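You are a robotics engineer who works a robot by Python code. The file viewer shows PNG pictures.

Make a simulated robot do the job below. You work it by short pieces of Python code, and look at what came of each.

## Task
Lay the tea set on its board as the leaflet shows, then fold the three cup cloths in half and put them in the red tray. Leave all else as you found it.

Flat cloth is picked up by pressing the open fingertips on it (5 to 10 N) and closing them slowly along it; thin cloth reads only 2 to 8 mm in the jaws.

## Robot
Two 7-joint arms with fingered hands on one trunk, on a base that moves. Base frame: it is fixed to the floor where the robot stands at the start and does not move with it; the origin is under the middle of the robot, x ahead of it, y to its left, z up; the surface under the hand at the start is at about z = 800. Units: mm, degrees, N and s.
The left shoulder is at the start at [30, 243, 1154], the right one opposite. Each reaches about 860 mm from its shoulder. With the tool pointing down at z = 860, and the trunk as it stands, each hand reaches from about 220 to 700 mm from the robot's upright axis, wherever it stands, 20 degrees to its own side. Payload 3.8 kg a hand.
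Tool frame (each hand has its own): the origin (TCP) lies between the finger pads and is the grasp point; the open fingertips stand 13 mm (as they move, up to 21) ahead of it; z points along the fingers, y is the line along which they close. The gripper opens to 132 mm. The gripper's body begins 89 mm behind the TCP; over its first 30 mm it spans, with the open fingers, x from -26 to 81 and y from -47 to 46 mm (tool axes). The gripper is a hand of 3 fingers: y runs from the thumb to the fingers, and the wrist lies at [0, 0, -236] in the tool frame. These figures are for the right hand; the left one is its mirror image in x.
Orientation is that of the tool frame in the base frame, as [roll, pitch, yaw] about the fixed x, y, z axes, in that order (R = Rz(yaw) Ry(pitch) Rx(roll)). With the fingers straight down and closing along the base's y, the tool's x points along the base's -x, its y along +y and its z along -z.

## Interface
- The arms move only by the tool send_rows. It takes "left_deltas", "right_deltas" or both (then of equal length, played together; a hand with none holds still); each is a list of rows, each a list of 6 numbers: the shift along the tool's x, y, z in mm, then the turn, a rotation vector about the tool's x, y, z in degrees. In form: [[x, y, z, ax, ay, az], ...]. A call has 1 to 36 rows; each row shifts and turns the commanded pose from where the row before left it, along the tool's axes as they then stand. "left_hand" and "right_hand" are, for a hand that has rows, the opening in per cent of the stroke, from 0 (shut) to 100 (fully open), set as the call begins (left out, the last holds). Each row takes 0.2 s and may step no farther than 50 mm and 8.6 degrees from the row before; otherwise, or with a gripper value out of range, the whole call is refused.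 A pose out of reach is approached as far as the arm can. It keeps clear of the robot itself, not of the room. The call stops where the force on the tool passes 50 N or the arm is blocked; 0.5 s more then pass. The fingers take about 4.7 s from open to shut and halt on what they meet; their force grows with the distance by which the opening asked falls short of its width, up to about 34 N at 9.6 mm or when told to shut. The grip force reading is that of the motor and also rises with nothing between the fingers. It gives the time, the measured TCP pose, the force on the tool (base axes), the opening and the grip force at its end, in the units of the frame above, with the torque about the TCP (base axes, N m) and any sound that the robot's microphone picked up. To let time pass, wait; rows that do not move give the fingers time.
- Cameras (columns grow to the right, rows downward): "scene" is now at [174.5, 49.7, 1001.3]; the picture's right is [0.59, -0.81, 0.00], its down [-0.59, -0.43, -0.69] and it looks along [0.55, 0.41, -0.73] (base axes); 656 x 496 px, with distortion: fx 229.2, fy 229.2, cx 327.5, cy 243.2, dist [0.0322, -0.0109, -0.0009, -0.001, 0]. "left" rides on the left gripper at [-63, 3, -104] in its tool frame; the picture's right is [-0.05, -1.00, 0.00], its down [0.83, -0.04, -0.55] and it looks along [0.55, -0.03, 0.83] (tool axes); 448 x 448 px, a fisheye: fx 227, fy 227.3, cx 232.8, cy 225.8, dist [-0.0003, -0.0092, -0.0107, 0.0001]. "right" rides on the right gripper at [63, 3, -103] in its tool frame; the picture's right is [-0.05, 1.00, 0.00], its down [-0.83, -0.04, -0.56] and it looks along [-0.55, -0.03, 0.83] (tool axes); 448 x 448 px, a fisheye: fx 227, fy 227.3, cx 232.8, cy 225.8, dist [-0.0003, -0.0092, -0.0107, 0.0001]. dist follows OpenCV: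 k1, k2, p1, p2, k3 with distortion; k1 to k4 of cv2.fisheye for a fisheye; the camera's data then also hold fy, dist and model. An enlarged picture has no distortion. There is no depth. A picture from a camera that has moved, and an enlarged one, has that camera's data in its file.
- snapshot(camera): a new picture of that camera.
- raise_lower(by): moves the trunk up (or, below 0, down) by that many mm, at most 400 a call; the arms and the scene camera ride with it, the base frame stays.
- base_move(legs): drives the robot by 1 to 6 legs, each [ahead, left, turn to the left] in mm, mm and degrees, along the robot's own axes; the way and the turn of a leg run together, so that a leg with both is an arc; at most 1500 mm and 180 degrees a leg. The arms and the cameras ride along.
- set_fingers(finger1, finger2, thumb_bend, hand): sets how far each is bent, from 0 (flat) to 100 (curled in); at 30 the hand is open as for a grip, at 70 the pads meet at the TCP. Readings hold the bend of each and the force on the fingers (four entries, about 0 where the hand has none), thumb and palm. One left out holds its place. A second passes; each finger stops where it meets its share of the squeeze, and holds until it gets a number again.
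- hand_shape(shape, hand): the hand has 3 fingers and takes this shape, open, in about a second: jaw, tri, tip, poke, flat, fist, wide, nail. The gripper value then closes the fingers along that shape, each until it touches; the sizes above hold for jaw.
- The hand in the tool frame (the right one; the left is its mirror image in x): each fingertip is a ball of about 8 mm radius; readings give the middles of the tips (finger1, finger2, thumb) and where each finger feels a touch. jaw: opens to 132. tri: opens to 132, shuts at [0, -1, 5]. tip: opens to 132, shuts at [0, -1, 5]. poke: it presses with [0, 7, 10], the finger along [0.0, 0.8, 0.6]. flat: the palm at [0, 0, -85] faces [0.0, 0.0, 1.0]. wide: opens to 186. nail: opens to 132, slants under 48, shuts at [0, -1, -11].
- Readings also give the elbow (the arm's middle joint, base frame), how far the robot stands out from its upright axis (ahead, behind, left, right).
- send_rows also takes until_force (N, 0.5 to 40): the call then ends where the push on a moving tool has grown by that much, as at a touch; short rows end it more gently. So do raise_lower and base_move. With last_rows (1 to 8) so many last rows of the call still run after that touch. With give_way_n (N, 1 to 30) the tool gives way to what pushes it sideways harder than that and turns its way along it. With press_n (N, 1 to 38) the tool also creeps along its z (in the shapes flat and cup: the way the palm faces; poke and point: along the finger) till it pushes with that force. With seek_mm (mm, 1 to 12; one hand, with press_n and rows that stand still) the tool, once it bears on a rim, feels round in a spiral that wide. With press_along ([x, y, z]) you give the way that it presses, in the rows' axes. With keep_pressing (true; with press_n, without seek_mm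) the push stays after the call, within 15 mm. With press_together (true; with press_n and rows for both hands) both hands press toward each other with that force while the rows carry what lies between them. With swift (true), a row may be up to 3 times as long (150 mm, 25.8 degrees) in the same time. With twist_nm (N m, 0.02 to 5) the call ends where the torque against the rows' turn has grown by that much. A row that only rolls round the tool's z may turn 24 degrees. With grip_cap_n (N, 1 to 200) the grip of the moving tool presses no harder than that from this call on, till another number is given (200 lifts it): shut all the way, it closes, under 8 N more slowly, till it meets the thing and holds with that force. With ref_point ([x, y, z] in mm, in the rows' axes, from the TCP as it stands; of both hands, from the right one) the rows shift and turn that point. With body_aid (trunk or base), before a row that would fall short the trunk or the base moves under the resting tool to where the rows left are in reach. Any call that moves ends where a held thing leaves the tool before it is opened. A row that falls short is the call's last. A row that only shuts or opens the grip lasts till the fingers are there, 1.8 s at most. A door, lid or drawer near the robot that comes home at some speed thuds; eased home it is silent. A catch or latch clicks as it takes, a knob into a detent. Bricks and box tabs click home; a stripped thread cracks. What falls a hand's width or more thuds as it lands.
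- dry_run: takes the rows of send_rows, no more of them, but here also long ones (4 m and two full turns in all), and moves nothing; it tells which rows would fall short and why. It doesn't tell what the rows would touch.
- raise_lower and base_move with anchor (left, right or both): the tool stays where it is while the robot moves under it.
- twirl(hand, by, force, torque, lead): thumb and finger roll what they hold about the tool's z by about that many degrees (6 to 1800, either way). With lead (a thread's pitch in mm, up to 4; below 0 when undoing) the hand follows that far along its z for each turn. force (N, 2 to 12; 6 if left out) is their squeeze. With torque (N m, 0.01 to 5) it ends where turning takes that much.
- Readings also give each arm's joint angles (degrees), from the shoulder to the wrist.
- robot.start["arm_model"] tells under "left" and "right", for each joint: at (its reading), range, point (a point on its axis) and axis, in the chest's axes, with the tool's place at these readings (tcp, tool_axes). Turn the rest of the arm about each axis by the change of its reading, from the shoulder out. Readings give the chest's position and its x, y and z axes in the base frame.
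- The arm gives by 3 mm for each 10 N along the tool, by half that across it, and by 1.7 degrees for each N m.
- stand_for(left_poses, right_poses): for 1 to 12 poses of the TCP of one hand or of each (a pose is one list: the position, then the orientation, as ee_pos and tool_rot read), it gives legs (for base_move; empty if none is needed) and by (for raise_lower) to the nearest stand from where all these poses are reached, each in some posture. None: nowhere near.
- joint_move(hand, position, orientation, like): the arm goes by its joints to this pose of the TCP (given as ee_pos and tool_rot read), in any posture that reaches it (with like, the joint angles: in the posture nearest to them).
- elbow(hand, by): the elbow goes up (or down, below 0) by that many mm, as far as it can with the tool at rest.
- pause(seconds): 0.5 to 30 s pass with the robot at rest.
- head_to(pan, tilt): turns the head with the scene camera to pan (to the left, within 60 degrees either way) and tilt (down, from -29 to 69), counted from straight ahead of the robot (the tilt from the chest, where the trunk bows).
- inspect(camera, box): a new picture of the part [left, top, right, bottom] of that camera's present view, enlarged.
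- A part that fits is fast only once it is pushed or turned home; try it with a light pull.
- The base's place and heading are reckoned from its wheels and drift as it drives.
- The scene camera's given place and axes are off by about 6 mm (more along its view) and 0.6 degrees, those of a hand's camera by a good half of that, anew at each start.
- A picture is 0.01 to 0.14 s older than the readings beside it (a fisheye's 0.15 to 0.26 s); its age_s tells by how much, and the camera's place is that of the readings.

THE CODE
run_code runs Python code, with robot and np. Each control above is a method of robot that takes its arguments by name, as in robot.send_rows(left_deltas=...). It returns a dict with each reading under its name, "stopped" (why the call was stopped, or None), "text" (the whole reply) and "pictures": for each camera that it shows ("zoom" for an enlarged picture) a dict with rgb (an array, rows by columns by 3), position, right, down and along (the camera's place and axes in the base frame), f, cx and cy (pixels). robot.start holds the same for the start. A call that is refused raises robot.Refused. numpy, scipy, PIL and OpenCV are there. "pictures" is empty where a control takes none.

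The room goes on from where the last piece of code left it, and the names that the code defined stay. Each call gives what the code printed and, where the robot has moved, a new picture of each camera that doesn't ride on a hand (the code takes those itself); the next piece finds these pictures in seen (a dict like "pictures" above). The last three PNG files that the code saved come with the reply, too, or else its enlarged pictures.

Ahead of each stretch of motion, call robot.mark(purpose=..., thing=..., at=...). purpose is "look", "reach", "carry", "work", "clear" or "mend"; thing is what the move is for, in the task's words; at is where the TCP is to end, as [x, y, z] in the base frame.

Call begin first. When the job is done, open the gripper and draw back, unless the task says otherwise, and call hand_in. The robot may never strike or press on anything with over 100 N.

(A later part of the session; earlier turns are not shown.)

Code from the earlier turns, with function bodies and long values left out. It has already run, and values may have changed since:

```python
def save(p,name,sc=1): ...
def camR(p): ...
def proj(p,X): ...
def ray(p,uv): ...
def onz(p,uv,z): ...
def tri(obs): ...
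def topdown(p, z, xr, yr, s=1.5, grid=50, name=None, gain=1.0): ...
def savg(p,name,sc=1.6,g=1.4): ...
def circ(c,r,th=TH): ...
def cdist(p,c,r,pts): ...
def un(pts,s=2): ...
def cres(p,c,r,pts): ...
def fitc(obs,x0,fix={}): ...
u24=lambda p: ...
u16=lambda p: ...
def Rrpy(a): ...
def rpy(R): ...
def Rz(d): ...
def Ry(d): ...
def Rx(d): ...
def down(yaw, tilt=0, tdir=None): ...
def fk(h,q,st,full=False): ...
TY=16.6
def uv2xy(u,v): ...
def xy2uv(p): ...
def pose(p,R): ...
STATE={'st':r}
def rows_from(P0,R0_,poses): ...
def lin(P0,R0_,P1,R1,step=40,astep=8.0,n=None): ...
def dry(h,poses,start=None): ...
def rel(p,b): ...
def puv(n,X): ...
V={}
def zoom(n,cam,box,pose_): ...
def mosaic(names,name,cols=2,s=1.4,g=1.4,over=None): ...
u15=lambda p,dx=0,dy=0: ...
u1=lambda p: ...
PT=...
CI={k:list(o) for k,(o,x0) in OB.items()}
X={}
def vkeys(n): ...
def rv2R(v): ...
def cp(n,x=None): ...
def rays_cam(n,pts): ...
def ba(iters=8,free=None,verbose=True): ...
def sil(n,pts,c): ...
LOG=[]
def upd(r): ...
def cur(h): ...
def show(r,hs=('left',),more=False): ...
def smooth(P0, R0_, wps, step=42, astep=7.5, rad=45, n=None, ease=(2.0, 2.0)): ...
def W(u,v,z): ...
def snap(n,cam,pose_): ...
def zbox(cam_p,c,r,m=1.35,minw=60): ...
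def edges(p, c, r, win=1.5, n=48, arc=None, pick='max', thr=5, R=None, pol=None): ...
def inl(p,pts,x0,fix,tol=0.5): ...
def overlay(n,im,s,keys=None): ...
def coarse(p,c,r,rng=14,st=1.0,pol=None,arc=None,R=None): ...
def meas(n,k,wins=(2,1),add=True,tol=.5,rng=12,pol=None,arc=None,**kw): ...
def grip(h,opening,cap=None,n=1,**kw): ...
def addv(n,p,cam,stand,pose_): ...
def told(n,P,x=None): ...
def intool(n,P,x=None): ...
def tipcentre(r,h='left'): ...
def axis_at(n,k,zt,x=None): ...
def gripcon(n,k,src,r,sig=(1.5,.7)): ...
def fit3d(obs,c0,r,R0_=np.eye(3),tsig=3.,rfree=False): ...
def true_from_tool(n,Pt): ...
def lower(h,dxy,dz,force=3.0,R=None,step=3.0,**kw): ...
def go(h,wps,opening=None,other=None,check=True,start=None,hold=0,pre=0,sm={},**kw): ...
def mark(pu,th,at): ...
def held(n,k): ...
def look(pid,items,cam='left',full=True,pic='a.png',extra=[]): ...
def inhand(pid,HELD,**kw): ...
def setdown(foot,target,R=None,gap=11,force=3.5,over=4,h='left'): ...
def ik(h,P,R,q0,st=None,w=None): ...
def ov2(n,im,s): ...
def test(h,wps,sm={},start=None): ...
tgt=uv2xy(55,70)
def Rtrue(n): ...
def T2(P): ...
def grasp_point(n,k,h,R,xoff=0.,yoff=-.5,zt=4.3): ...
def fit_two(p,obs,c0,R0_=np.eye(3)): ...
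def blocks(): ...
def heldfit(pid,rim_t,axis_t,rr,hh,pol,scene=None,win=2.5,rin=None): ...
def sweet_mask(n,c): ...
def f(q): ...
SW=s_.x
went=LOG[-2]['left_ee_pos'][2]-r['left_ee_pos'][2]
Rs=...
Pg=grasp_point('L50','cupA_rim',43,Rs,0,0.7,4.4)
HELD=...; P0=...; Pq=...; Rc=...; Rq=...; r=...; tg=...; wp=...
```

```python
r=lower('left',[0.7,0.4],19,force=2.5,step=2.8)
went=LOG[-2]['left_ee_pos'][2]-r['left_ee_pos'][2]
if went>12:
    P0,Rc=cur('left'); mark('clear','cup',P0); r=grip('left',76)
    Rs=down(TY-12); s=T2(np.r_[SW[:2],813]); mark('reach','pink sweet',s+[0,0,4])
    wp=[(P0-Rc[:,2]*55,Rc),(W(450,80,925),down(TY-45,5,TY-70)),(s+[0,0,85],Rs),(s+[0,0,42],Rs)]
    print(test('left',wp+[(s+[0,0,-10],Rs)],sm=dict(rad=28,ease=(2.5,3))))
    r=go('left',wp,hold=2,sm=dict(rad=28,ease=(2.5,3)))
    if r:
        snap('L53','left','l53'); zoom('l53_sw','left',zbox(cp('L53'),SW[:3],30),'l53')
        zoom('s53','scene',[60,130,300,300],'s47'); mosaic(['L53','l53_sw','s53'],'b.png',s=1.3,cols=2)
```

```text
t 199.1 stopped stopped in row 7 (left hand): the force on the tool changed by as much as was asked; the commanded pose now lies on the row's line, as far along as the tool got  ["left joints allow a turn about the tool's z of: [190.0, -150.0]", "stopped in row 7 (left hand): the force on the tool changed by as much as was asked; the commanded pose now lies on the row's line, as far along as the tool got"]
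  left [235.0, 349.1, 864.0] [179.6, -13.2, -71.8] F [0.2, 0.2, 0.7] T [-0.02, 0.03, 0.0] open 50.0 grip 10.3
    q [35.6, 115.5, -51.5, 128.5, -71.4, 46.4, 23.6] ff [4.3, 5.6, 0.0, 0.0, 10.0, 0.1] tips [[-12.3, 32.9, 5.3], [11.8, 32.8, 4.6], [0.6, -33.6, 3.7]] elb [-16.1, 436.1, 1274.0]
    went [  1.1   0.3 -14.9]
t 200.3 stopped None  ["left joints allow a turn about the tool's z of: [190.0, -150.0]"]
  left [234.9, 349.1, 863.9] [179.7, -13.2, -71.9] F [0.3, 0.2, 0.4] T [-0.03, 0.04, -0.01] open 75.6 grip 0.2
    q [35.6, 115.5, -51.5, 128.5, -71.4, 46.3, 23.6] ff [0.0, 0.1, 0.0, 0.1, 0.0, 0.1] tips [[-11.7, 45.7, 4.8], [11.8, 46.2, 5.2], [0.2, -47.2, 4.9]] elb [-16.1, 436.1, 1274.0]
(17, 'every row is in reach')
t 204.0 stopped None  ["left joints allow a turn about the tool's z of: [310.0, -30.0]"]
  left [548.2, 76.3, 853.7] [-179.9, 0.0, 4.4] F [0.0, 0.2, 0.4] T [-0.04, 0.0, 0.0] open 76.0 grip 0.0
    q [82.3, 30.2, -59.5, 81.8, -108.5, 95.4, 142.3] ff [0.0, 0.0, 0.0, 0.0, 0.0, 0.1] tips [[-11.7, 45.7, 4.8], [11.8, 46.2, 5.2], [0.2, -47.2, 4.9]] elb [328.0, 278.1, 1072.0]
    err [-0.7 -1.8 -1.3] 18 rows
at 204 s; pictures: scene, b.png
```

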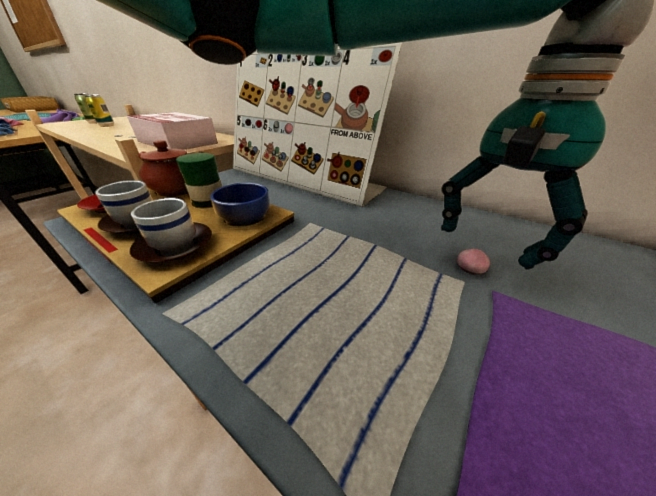

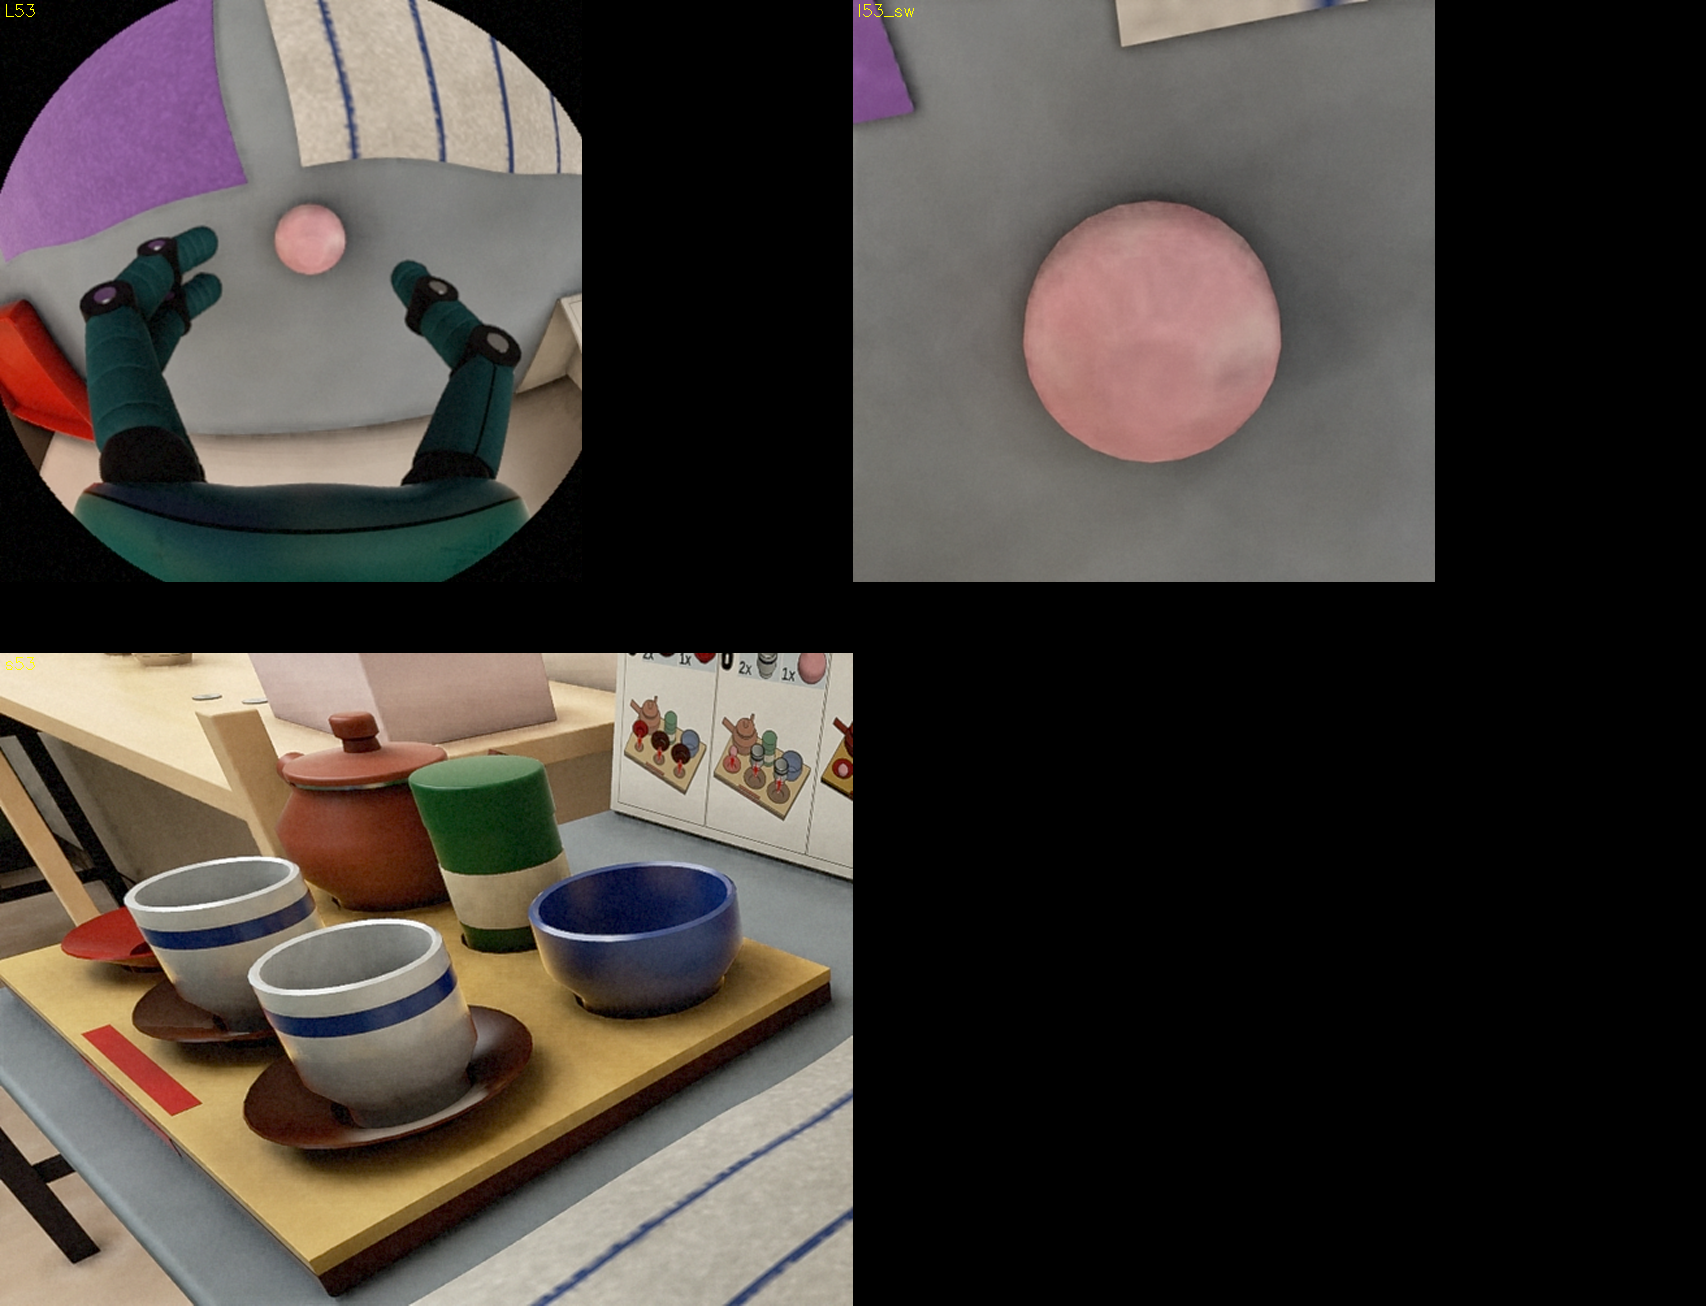

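```python
PT['sBR'].append(('l53_sw',un([(1121-853,46)],1.3))); PT['pBL'].append(('l53_sw',un([(915-853,110)],1.3))); ba(free=lambda k:k=='A:l53')
X['C:sw']=np.r_[SW[:2],810,19.5]; meas('l53_sw','sw',pol=(-1,-.3,-.3),rng=4); ba(free=lambda k:k=='C:sw' and False or k=='A:l53',verbose=False) if False else None
c,e=fitc([(cp('l53_sw'),CI['sw'][0][1])],X['C:sw'],fix={'z':810.}); print(c,e,X['A:l53']); X['C:sw']=c; CI.pop('sw')
Pg=grasp_point('L53','sw',13.3,Rs,0,1.2,4.5); print(Pg)
r=go('left',[(Pg,Rs)],opening=54,sm=dict(step=12,ease=(1.5,2.5)))
if r and not r['stopped']:
    r=grip('left',0,cap=3,n=3); print(r.get('left_touch'))
    snap('L54','left','l54'); zoom('l54_sw','left',[170,150,300,280],'l54'); zoom('s54','scene',[425,215,525,290],'s47'); mosaic(['l54_sw','s54'],'b.png',s=1.3,cols=2)
```

```text
cost 4 last step 0.01 worst [(0.8, ('P', 'pBL', 'l53_sw')), (0.6, ('P', 'sBR', 'l53_sw')), (0.4, ('prior', 'A:l53'))]
sw l53_sw 41 pts; shift [1.9 0.5] free r 19.7 vs 19.5 rms 0.23
[548.9  78.8 810.   19.7] 0.23 [-0.3 -0.9  1.5 -0.   0.  -0.1]
[550.9  80.9 815.1]
t 205.6 stopped None  ["left joints allow a turn about the tool's z of: [310.0, -50.0]"]
  left [551.2, 81.6, 815.3] [-179.9, 0.0, 4.4] F [0.1, 0.2, 0.1] T [-0.03, 0.01, 0.0] open 53.6 grip 0.0
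    q [79.6, 29.1, -61.4, 78.9, -111.0, 91.5, 140.1] ff [0.0, 0.0, 0.0, 0.0, 0.0, 0.0] tips [[-12.0, 34.8, 5.3], [12.5, 34.6, 4.4], [0.1, -35.9, 4.8]] elb [322.8, 275.2, 1055.1]
    err [0.3 0.7 0.2] 6 rows
t 207.4 stopped None  ["left joints allow a turn about the tool's z of: [310.0, -50.0]"]
  left [551.2, 81.6, 815.5] [-179.9, 0.0, 4.4] F [0.0, 0.3, 0.5] T [-0.02, 0.0, 0.0] open 30.6 grip 2.4
    q [79.6, 29.1, -61.4, 78.9, -111.0, 91.5, 140.1] ff [1.7, 0.9, 0.1, 0.0, 2.7, 0.0] tips [[-12.2, 24.4, 4.4], [11.3, 23.6, 5.3], [0.8, -23.5, 4.2]] elb [322.8, 275.2, 1055.1]
[[-10.1, 18.0, 6.1], [7.9, 17.4, 5.4], [-1.9, -17.1, 5.2]]
at 207 s; pictures: scene, b.png
```

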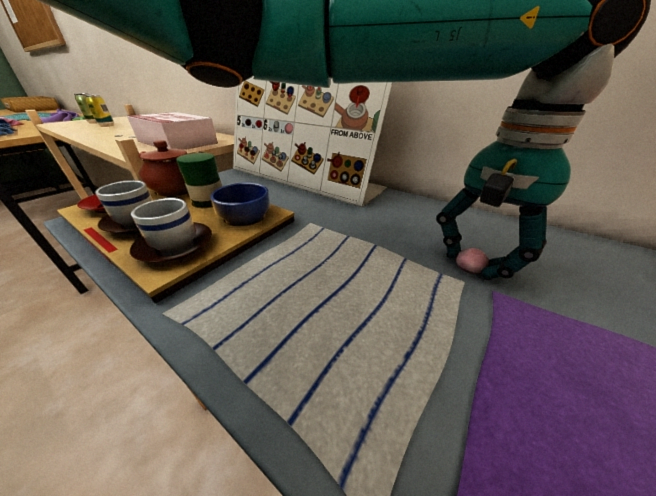

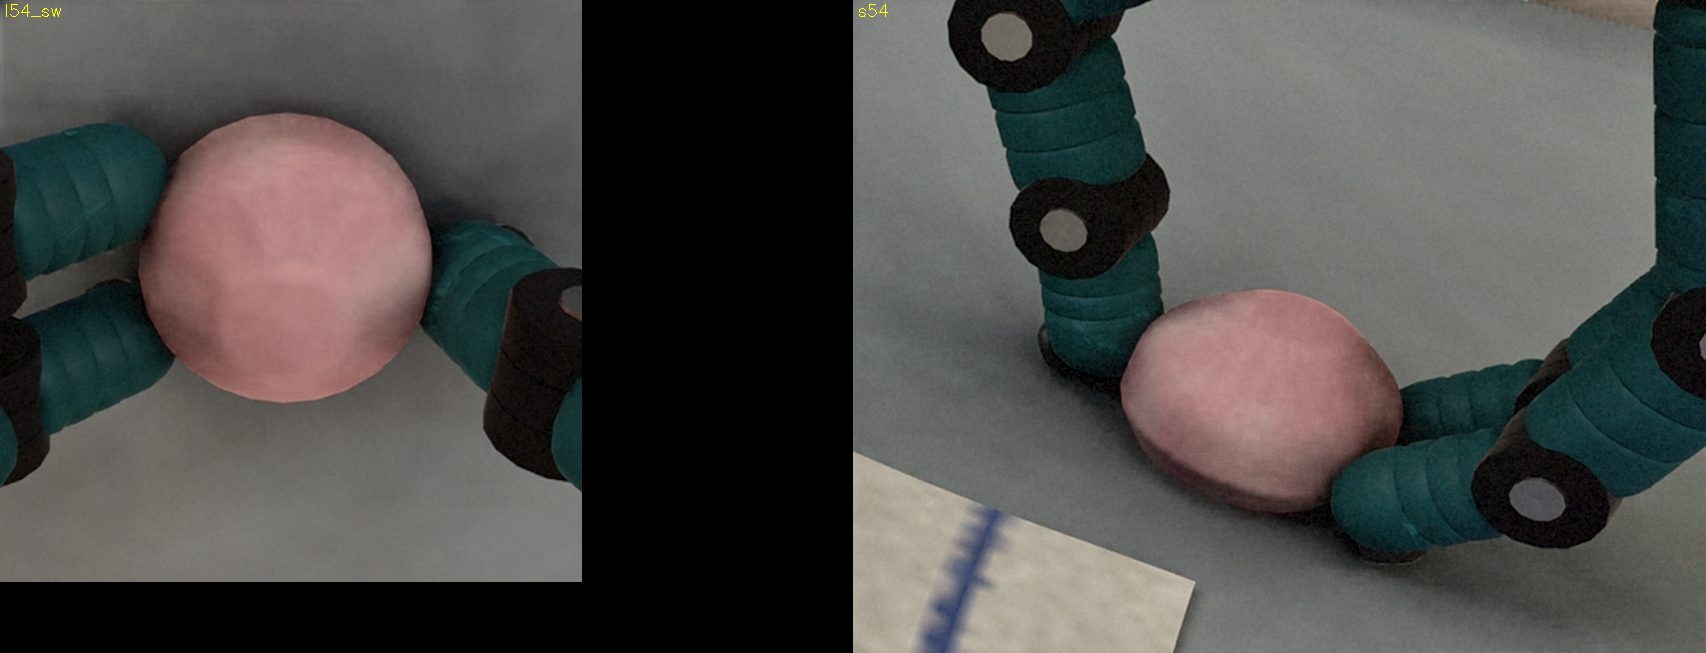

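```python
import inspect as _i
print(cur('left'), cur('right'))
print(X['C:dFL'])
print(STATE['st'].keys())
```

```text
(array([551.2,  81.6, 815.5]), array([[ 1. ,  0.1, -0. ],
       [ 0.1, -1. ,  0. ],
       [ 0. , -0. , -1. ]])) (array([ 466. , -314.4, 1010. ]), array([[-1. , -0.3, -0. ],
       [-0.3,  1. , -0. ],
       [ 0. , -0. , -1. ]]))
[157.3 529.2 887.5  25.6]
dict_keys(['stopped', 'text', 'time', 'left_ee_pos', 'left_tool_rot', 'left_force', 'left_mean force', 'left_torque', 'left_opening', 'left_grasp_force', 'left_shape', 'left_bend', 'left_finger forces', 'left_fingertips', 'left_touch', 'left_joint angles', 'left_elbow', 'right_ee_pos', 'right_tool_rot', 'right_force', 'right_mean force', 'right_torque', 'right_opening', 'right_grasp_force', 'right_shape', 'right_bend', 'right_finger forces', 'right_fingertips', 'right_joint angles', 'right_elbow', "left joints allow a turn about the tool's z of", 'trunk travel left (down, up)', 'robot x, y, heading', 'stands out', 'chest position', 'chest axes', 'head pan, tilt', 'pictures'])
at 207 s; pictures: none, as the robot has not moved
```

```python
print({k:np.round(v,1).tolist() for k,v in X.items() if k.startswith('C:')})
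print({k:list(v.keys()) if isinstance(v,dict) else len(v) for k,v in CI.items()} if isinstance(CI,dict) else len(CI))
print(STATE['st']['text'])
p=snap('s55','scene','s47'); savg(p,'s55.png',2.0)
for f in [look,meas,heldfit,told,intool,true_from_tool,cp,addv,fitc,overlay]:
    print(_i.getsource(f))
```

```text
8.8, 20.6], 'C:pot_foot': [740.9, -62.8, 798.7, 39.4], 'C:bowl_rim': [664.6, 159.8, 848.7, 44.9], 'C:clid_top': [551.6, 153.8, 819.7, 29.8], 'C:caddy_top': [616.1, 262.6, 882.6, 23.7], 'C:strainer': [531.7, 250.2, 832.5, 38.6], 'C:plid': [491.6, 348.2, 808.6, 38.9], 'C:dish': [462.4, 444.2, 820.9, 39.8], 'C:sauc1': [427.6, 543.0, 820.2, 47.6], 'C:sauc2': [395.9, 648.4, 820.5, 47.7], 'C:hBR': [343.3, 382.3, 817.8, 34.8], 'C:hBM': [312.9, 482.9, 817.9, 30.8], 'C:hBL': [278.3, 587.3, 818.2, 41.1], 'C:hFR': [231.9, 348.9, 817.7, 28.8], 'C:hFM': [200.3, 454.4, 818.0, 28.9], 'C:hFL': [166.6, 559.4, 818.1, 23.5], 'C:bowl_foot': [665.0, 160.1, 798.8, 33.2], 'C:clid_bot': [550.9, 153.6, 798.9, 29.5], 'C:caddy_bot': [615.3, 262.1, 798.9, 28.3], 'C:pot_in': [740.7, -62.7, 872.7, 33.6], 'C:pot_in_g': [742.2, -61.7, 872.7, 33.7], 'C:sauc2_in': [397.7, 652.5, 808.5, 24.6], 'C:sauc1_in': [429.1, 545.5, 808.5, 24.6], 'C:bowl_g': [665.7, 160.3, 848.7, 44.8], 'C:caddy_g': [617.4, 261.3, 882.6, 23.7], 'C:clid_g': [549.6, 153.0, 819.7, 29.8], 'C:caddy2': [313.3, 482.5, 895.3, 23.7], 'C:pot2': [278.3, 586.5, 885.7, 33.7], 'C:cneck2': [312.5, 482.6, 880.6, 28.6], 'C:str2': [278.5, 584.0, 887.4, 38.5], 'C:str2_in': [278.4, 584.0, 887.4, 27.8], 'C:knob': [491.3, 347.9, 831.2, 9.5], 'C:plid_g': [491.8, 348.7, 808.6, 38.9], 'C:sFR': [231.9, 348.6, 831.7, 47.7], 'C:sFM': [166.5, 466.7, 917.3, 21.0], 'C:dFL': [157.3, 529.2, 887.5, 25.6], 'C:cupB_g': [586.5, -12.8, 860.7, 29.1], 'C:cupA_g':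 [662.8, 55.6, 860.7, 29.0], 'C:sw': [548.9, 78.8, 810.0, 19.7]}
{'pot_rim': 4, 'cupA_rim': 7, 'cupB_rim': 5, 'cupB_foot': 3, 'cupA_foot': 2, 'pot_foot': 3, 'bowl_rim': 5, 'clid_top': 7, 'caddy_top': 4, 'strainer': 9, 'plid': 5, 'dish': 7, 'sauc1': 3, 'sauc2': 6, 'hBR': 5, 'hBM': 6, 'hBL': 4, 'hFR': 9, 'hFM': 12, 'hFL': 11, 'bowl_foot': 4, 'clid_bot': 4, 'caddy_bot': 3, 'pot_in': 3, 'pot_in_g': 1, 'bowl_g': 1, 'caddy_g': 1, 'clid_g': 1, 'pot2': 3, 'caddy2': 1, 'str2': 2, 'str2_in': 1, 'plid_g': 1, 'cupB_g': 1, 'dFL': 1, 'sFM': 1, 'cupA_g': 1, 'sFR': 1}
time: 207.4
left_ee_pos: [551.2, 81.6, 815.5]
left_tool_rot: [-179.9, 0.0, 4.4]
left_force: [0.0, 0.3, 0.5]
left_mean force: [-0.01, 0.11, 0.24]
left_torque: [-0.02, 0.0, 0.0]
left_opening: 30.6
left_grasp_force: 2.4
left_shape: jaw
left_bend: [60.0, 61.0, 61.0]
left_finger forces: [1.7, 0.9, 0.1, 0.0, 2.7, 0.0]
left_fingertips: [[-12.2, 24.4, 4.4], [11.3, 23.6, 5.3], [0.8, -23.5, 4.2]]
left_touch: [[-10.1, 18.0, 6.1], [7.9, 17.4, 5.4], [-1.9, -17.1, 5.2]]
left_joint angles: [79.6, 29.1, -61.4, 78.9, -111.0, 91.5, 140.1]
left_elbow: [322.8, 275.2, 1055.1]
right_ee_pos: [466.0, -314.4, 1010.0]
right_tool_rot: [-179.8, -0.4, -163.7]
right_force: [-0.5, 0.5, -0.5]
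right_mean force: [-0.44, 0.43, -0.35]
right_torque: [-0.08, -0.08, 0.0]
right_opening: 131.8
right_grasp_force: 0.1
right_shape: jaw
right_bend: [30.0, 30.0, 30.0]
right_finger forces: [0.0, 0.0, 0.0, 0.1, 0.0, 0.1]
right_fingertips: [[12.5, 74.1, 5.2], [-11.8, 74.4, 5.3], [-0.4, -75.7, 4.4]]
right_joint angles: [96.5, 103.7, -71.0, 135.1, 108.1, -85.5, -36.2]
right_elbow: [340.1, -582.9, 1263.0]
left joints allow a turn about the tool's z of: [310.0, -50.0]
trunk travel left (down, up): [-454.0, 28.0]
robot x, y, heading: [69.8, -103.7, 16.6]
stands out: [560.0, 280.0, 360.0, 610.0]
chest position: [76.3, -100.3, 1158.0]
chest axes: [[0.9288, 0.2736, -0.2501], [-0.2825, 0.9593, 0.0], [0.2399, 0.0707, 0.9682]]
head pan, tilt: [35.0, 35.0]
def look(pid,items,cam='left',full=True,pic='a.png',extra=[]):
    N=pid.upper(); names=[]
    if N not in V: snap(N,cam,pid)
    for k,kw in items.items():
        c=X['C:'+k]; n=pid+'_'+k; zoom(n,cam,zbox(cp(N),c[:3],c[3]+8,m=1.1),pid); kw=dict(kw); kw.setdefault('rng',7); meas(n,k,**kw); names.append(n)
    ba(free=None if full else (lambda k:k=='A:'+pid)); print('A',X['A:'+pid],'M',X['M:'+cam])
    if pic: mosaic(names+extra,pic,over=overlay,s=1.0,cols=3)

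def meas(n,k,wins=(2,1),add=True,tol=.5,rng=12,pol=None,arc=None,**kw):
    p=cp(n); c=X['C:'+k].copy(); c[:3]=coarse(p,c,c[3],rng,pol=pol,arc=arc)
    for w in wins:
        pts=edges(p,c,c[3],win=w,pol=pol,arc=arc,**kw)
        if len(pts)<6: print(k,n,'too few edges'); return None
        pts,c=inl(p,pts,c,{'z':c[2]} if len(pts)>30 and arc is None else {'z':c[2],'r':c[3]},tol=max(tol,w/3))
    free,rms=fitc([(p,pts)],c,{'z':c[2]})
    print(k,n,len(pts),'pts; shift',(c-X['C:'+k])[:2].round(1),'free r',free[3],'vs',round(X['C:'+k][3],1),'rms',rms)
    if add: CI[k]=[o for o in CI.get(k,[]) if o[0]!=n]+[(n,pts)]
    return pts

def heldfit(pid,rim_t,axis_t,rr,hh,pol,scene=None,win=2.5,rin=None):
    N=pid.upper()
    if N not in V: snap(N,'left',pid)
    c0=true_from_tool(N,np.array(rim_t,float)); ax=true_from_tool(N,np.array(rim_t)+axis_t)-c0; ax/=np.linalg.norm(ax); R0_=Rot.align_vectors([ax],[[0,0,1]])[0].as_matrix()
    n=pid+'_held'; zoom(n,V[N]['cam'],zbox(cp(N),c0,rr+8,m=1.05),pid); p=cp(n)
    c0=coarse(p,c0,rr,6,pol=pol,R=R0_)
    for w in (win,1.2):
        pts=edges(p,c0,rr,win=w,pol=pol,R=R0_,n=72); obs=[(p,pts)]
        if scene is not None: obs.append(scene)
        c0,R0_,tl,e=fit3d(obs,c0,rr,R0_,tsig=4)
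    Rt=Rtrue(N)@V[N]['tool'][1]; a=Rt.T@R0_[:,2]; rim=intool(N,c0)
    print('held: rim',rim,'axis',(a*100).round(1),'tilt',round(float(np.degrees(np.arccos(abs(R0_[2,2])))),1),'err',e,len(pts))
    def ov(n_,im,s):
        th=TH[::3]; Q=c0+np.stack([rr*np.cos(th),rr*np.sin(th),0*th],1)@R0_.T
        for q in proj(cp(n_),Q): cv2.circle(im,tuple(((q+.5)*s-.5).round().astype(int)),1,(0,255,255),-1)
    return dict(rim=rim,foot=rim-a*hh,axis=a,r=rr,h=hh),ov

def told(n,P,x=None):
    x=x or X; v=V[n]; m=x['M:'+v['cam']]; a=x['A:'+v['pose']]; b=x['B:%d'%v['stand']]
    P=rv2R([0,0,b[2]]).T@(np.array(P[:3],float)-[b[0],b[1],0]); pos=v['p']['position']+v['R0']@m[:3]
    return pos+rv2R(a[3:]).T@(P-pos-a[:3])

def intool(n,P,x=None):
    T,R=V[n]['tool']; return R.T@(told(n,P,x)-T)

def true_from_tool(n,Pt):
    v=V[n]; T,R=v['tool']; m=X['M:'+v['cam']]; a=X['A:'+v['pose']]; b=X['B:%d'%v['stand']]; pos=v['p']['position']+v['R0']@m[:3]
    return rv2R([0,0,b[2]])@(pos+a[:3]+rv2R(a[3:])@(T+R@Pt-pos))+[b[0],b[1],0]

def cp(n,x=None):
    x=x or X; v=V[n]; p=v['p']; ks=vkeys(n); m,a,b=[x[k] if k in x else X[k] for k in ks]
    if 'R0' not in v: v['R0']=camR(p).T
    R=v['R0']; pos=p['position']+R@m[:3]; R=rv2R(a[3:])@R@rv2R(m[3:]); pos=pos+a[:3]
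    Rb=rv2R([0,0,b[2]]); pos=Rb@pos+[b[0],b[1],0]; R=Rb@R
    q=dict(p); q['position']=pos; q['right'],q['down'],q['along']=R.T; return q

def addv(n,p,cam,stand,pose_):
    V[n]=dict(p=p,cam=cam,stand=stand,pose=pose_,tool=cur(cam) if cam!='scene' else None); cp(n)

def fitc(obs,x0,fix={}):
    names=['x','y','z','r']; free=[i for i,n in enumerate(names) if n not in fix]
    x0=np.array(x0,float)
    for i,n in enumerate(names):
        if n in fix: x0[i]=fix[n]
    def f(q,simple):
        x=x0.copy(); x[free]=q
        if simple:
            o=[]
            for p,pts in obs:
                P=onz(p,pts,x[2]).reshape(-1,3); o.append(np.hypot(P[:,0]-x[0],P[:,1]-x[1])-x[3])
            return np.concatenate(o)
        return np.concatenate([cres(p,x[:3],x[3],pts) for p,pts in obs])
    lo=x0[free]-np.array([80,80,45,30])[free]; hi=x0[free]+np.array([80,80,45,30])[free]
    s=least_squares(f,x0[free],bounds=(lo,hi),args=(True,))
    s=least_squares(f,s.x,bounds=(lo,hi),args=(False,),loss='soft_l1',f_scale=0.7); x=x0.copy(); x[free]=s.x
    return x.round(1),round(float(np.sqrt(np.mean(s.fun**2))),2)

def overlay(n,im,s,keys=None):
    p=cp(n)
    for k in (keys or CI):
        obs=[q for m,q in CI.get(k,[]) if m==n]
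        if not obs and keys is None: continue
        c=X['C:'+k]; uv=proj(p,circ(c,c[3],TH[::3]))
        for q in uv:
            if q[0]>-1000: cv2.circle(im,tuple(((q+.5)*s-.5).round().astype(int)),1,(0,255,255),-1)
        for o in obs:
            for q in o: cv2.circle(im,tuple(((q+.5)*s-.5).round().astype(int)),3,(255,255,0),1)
at 207 s; pictures: s55.png
```

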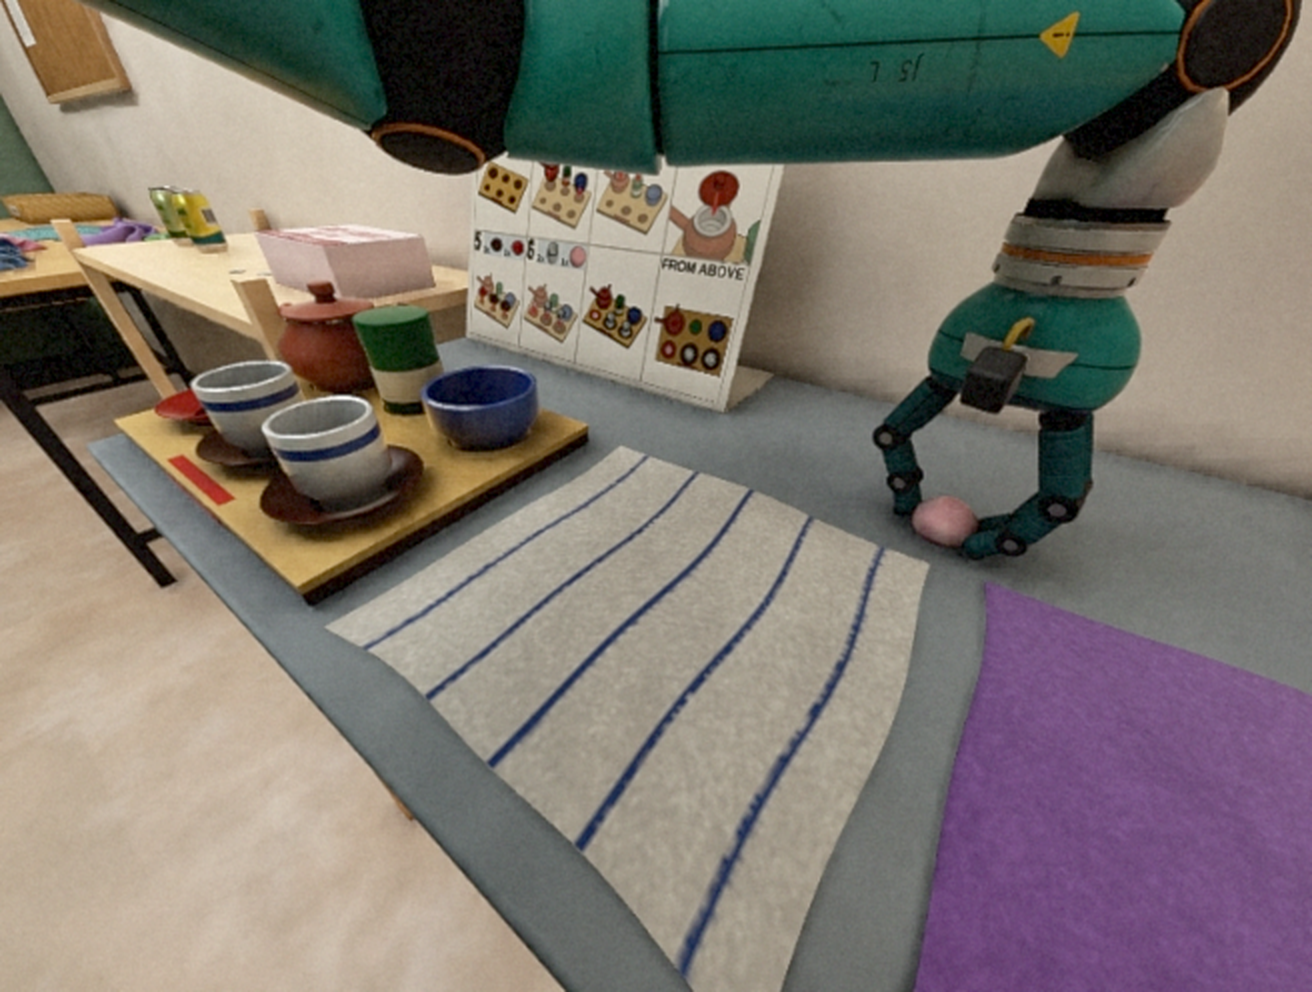

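```python
for k in ['dFL','sFM','sFR']: CI.pop(k,None)
X['C:dFL']=np.array([167.5,558.3,833.,39.8])
X['C:sFM']=np.array([200.3,454.4,831.7,47.7])
P,R=cur('left'); Rd=down(TY-12)
D=T2(X['C:dFL'][:3]); print(D, xy2uv(*D[:2]))
tgt=D-Rd@np.array([-0.5,1.5,0]); tgt[2]=880
wps=[(P+[0,0,60],Rd),(W(400,130,935),Rd),(W(325,400,935),Rd),(np.r_[tgt[:2],925],Rd),(tgt,Rd)]
print(test('left',wps,dict(step=40,rad=50)))
mark('carry','pink sweet',np.r_[tgt[:2],836])
r=go('left',wps,sm=dict(step=40,rad=50,ease=(3,2.5)),hold=2)
if r:
    snap('L56','left','l56'); snap('s56','scene','s47')
    c=X['C:dFL']; zoom('l56_d','left',zbox(cp('L56'),c[:3],c[3]+14,m=1.1),'l56')
    mosaic(['L56','l56_d'],'a.png',s=1.8,over=lambda n,im,s:overlay(n,im,s,keys=['dFL']))
```

```text
Traceback (most recent call last):
  File "code104", line 5, in <module>
    D=T2(X['C:dFL'][:3]); print(D, xy2uv(*D[:2]))
                                   ~~~~~^^^^^^^^
TypeError: xy2uv() takes 1 positional argument but 2 were given
at 207 s; pictures: none, as the robot has not moved
```

```python
print(D, xy2uv(D[:2]))
tgt=D-Rd@np.array([-0.5,1.5,0]); tgt[2]=880
wps=[(P+[0,0,60],Rd),(W(400,130,935),Rd),(W(325,400,935),Rd),(np.r_[tgt[:2],925],Rd),(tgt,Rd)]
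print(test('left',wps,dict(step=40,rad=50)))
mark('carry','pink sweet',np.r_[tgt[:2],836])
r=go('left',wps,sm=dict(step=40,rad=50,ease=(3,2.5)),hold=2)
if r:
    snap('L56','left','l56'); snap('s56','scene','s47')
    c=X['C:dFL']; zoom('l56_d','left',zbox(cp('L56'),c[:3],c[3]+14,m=1.1),'l56')
    mosaic(['L56','l56_d'],'a.png',s=1.8,over=lambda n,im,s:overlay(n,im,s,keys=['dFL']))
```

```text
[169.4 558.1 833. ] [321.7 486.4]
(20, 'every row is in reach')
t 212.1 stopped None  ["left joints allow a turn about the tool's z of: [240.0, -110.0]"]
  left [167.3, 558.0, 880.3] [-180.0, -0.1, 5.0] F [0.3, 0.2, -0.3] T [-0.04, 0.04, 0.0] open 30.2 grip 3.0
    q [37.0, 121.3, -64.0, 101.5, -60.7, 49.9, 66.7] ff [1.8, 1.0, 0.1, 0.1, 2.7, 0.0] tips [[-12.2, 24.4, 4.4], [11.3, 23.6, 5.3], [0.8, -23.5, 4.2]] elb [-29.1, 423.1, 1297.0]
    err [-2.4 -1.6  0.3] 23 rows
at 212 s; pictures: scene, a.png
```

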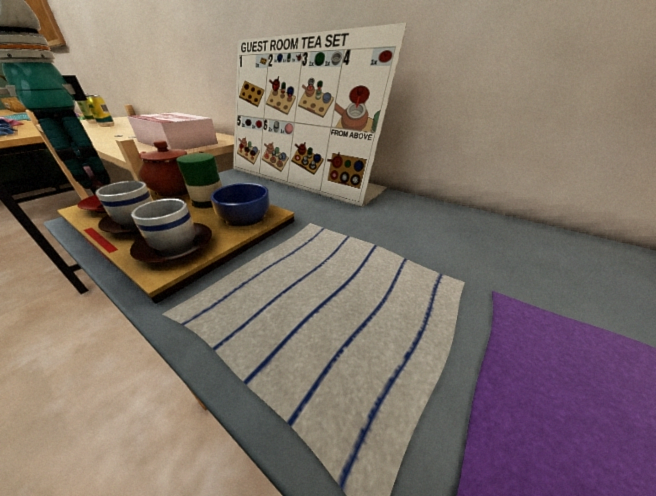

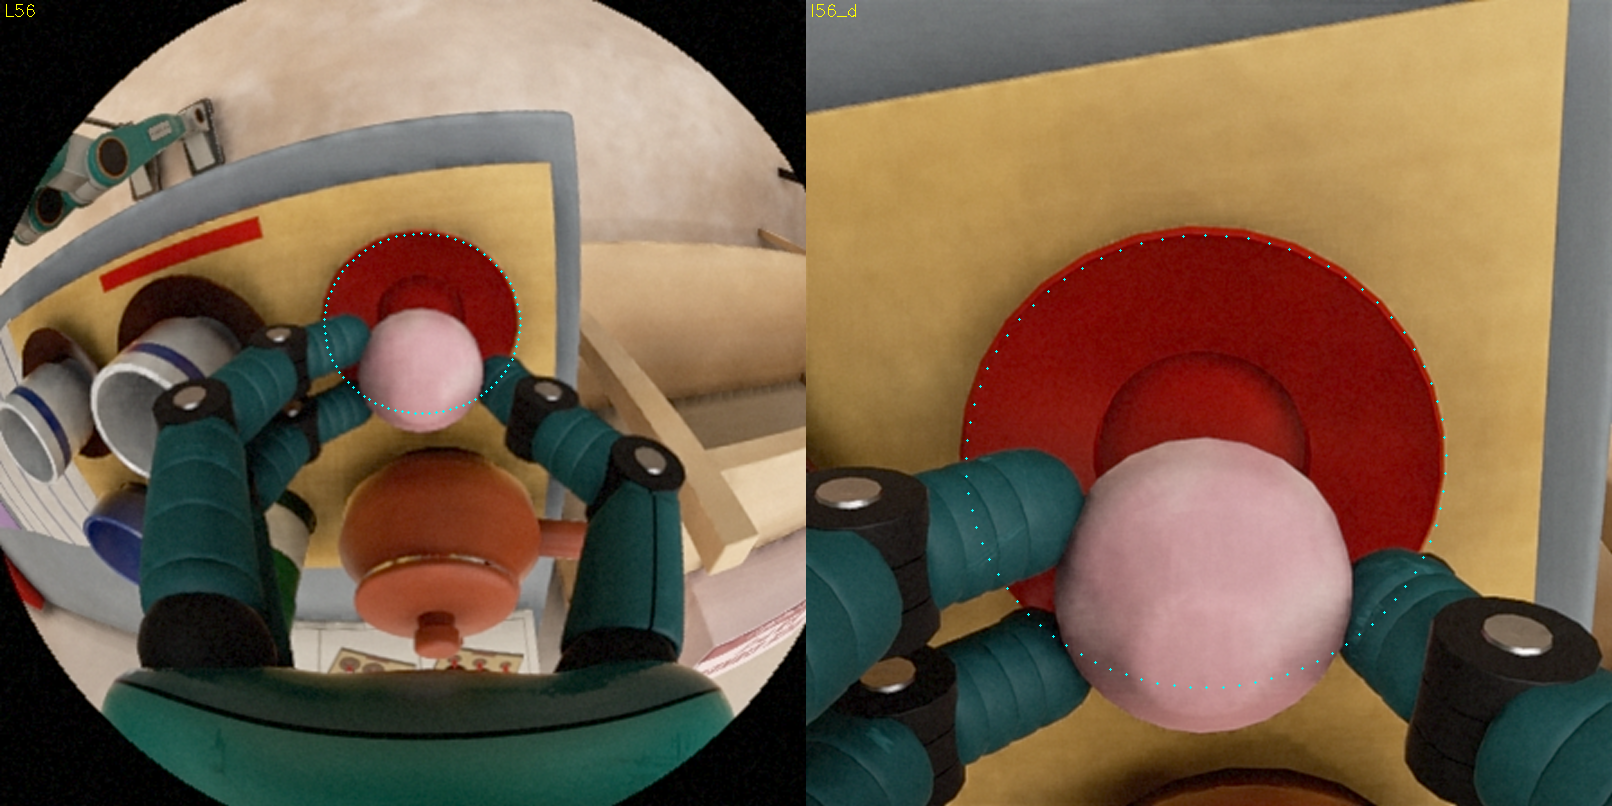

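```python
P,R=cur('left')
mark('carry','pink sweet',[168.9,558.8,836])
ps=[(np.array([167.9,558.3,872]),R),(np.array([168.6,558.7,861]),R),(np.array([168.9,558.8,852]),R)]+[(np.array([168.9,558.8,z]),R) for z in [847,844,842,840,838,836,834.5,833]]
r=upd(robot.send_rows(left_deltas=rows_from(P,R,ps),until_force=1.5)); show(r,('left',))
snap('L57','left','l57'); c=X['C:dFL']; zoom('l57_d','left',zbox(cp('L57'),c[:3],c[3]+14,m=1.1),'l57')
zoom('s57_d','scene',zbox(cp('s56'),c[:3]+[0,0,10],c[3]+14,m=1.3),'s47')
mosaic(['l57_d','s57_d'],'a.png',s=1.4)
```

```text
t 214.4 stopped stopped in row 6 (left hand): the force on the tool changed by as much as was asked; the commanded pose now lies on the row's line, as far along as the tool got  ["left joints allow a turn about the tool's z of: [240.0, -100.0]", "stopped in row 6 (left hand): the force on the tool changed by as much as was asked; the commanded pose now lies on the row's line, as far along as the tool got"]
  left [169.3, 558.3, 845.2] [-179.9, -0.1, 5.0] F [0.3, 0.0, 0.4] T [0.0, 0.03, 0.0] open 30.2 grip 2.7
    q [34.9, 116.9, -64.4, 100.1, -64.1, 46.8, 68.8] ff [2.5, 1.0, 0.0, 0.0, 3.8, 0.0] tips [[-12.2, 24.4, 4.4], [11.3, 23.6, 5.3], [0.8, -23.5, 4.2]] elb [-22.1, 434.2, 1275.0]
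at 214 s; pictures: scene, a.png
```

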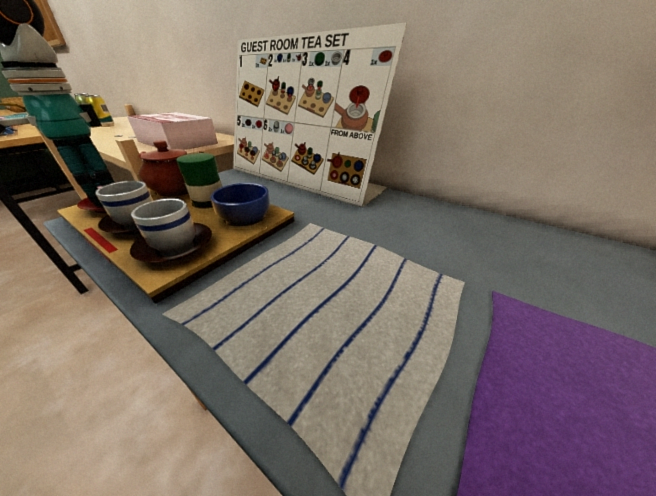

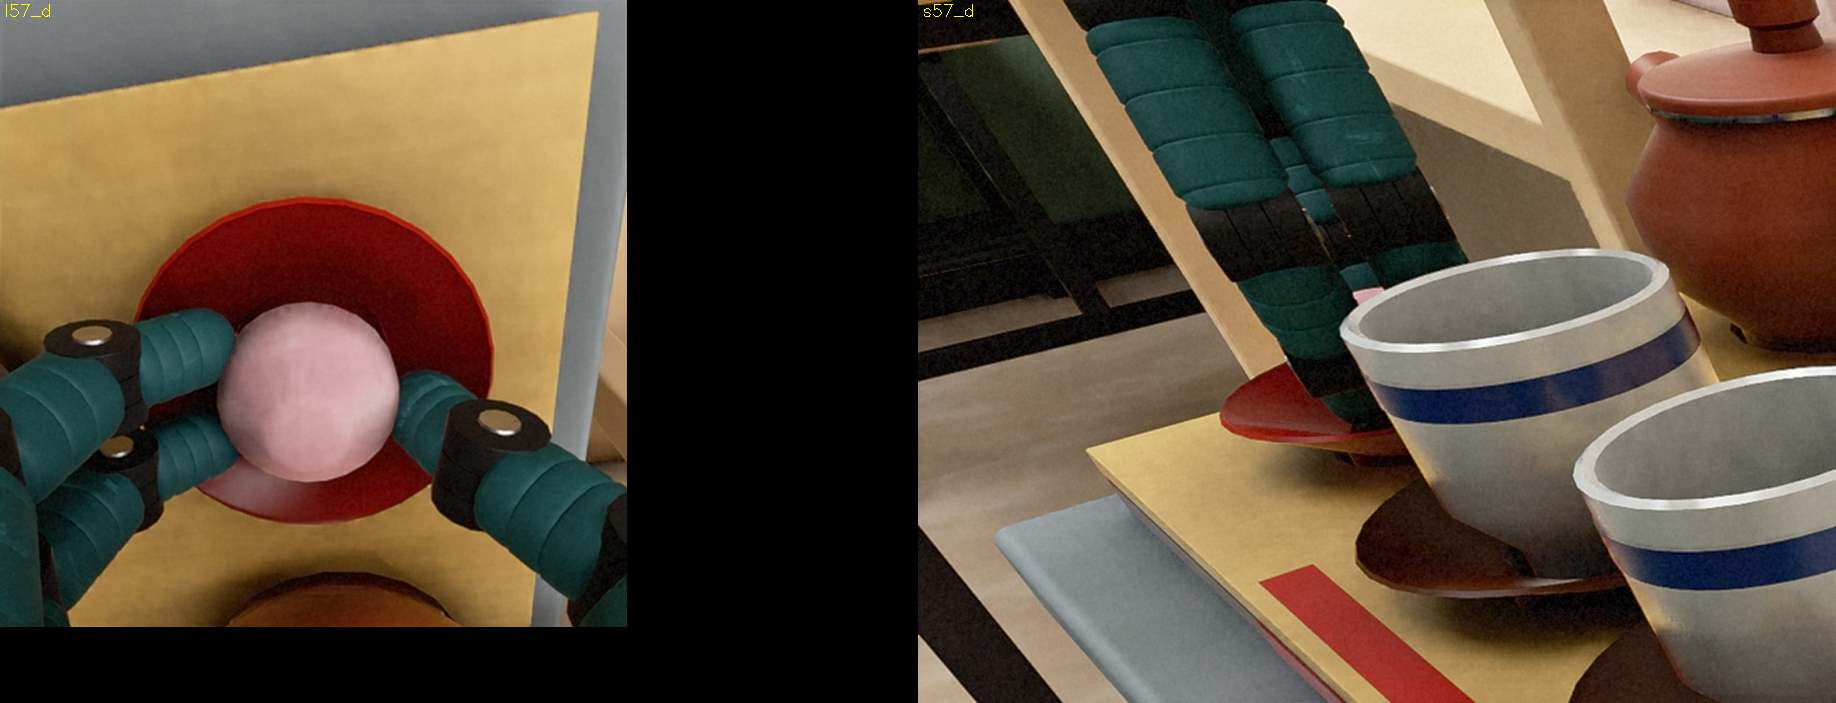

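```python
s=STATE['st']; print({k:s[k] for k in s if k.startswith('left_')})
zoom('s57_e','scene',[70,180,120,220],'s47'); savg(V['s57_e']['p'],'b.png',1.8)
snap('L57b','left','l57'); zoom('l57_e','left',zbox(cp('L57'),c[:3],c[3]+14,m=1.1),'l57')
mosaic(['l57_e'],'a.png',s=2.2,over=lambda n,im,s:overlay(n,im,s,keys=['dFL']))
```

```text
{'left_ee_pos': [169.3, 558.3, 845.2], 'left_tool_rot': [-179.9, -0.1, 5.0], 'left_force': [0.3, 0.0, 0.4], 'left_torque': [0.0, 0.03, 0.0], 'left_opening': 30.2, 'left_grasp_force': 2.7, 'left_shape': 'jaw', 'left_bend': [60.0, 61.0, 61.0], 'left_finger forces': [2.5, 1.0, 0.0, 0.0, 3.8, 0.0], 'left_fingertips': [[-12.2, 24.4, 4.4], [11.3, 23.6, 5.3], [0.8, -23.5, 4.2]], 'left_touch': [[-11.1, 19.2, 6.7], [8.5, 17.1, 5.5], [-2.0, -17.8, 6.6]], 'left_joint angles': [34.9, 116.9, -64.4, 100.1, -64.1, 46.8, 68.8], 'left_elbow': [-22.1, 434.2, 1275.0]}
at 214 s; pictures: b.png, a.png
```

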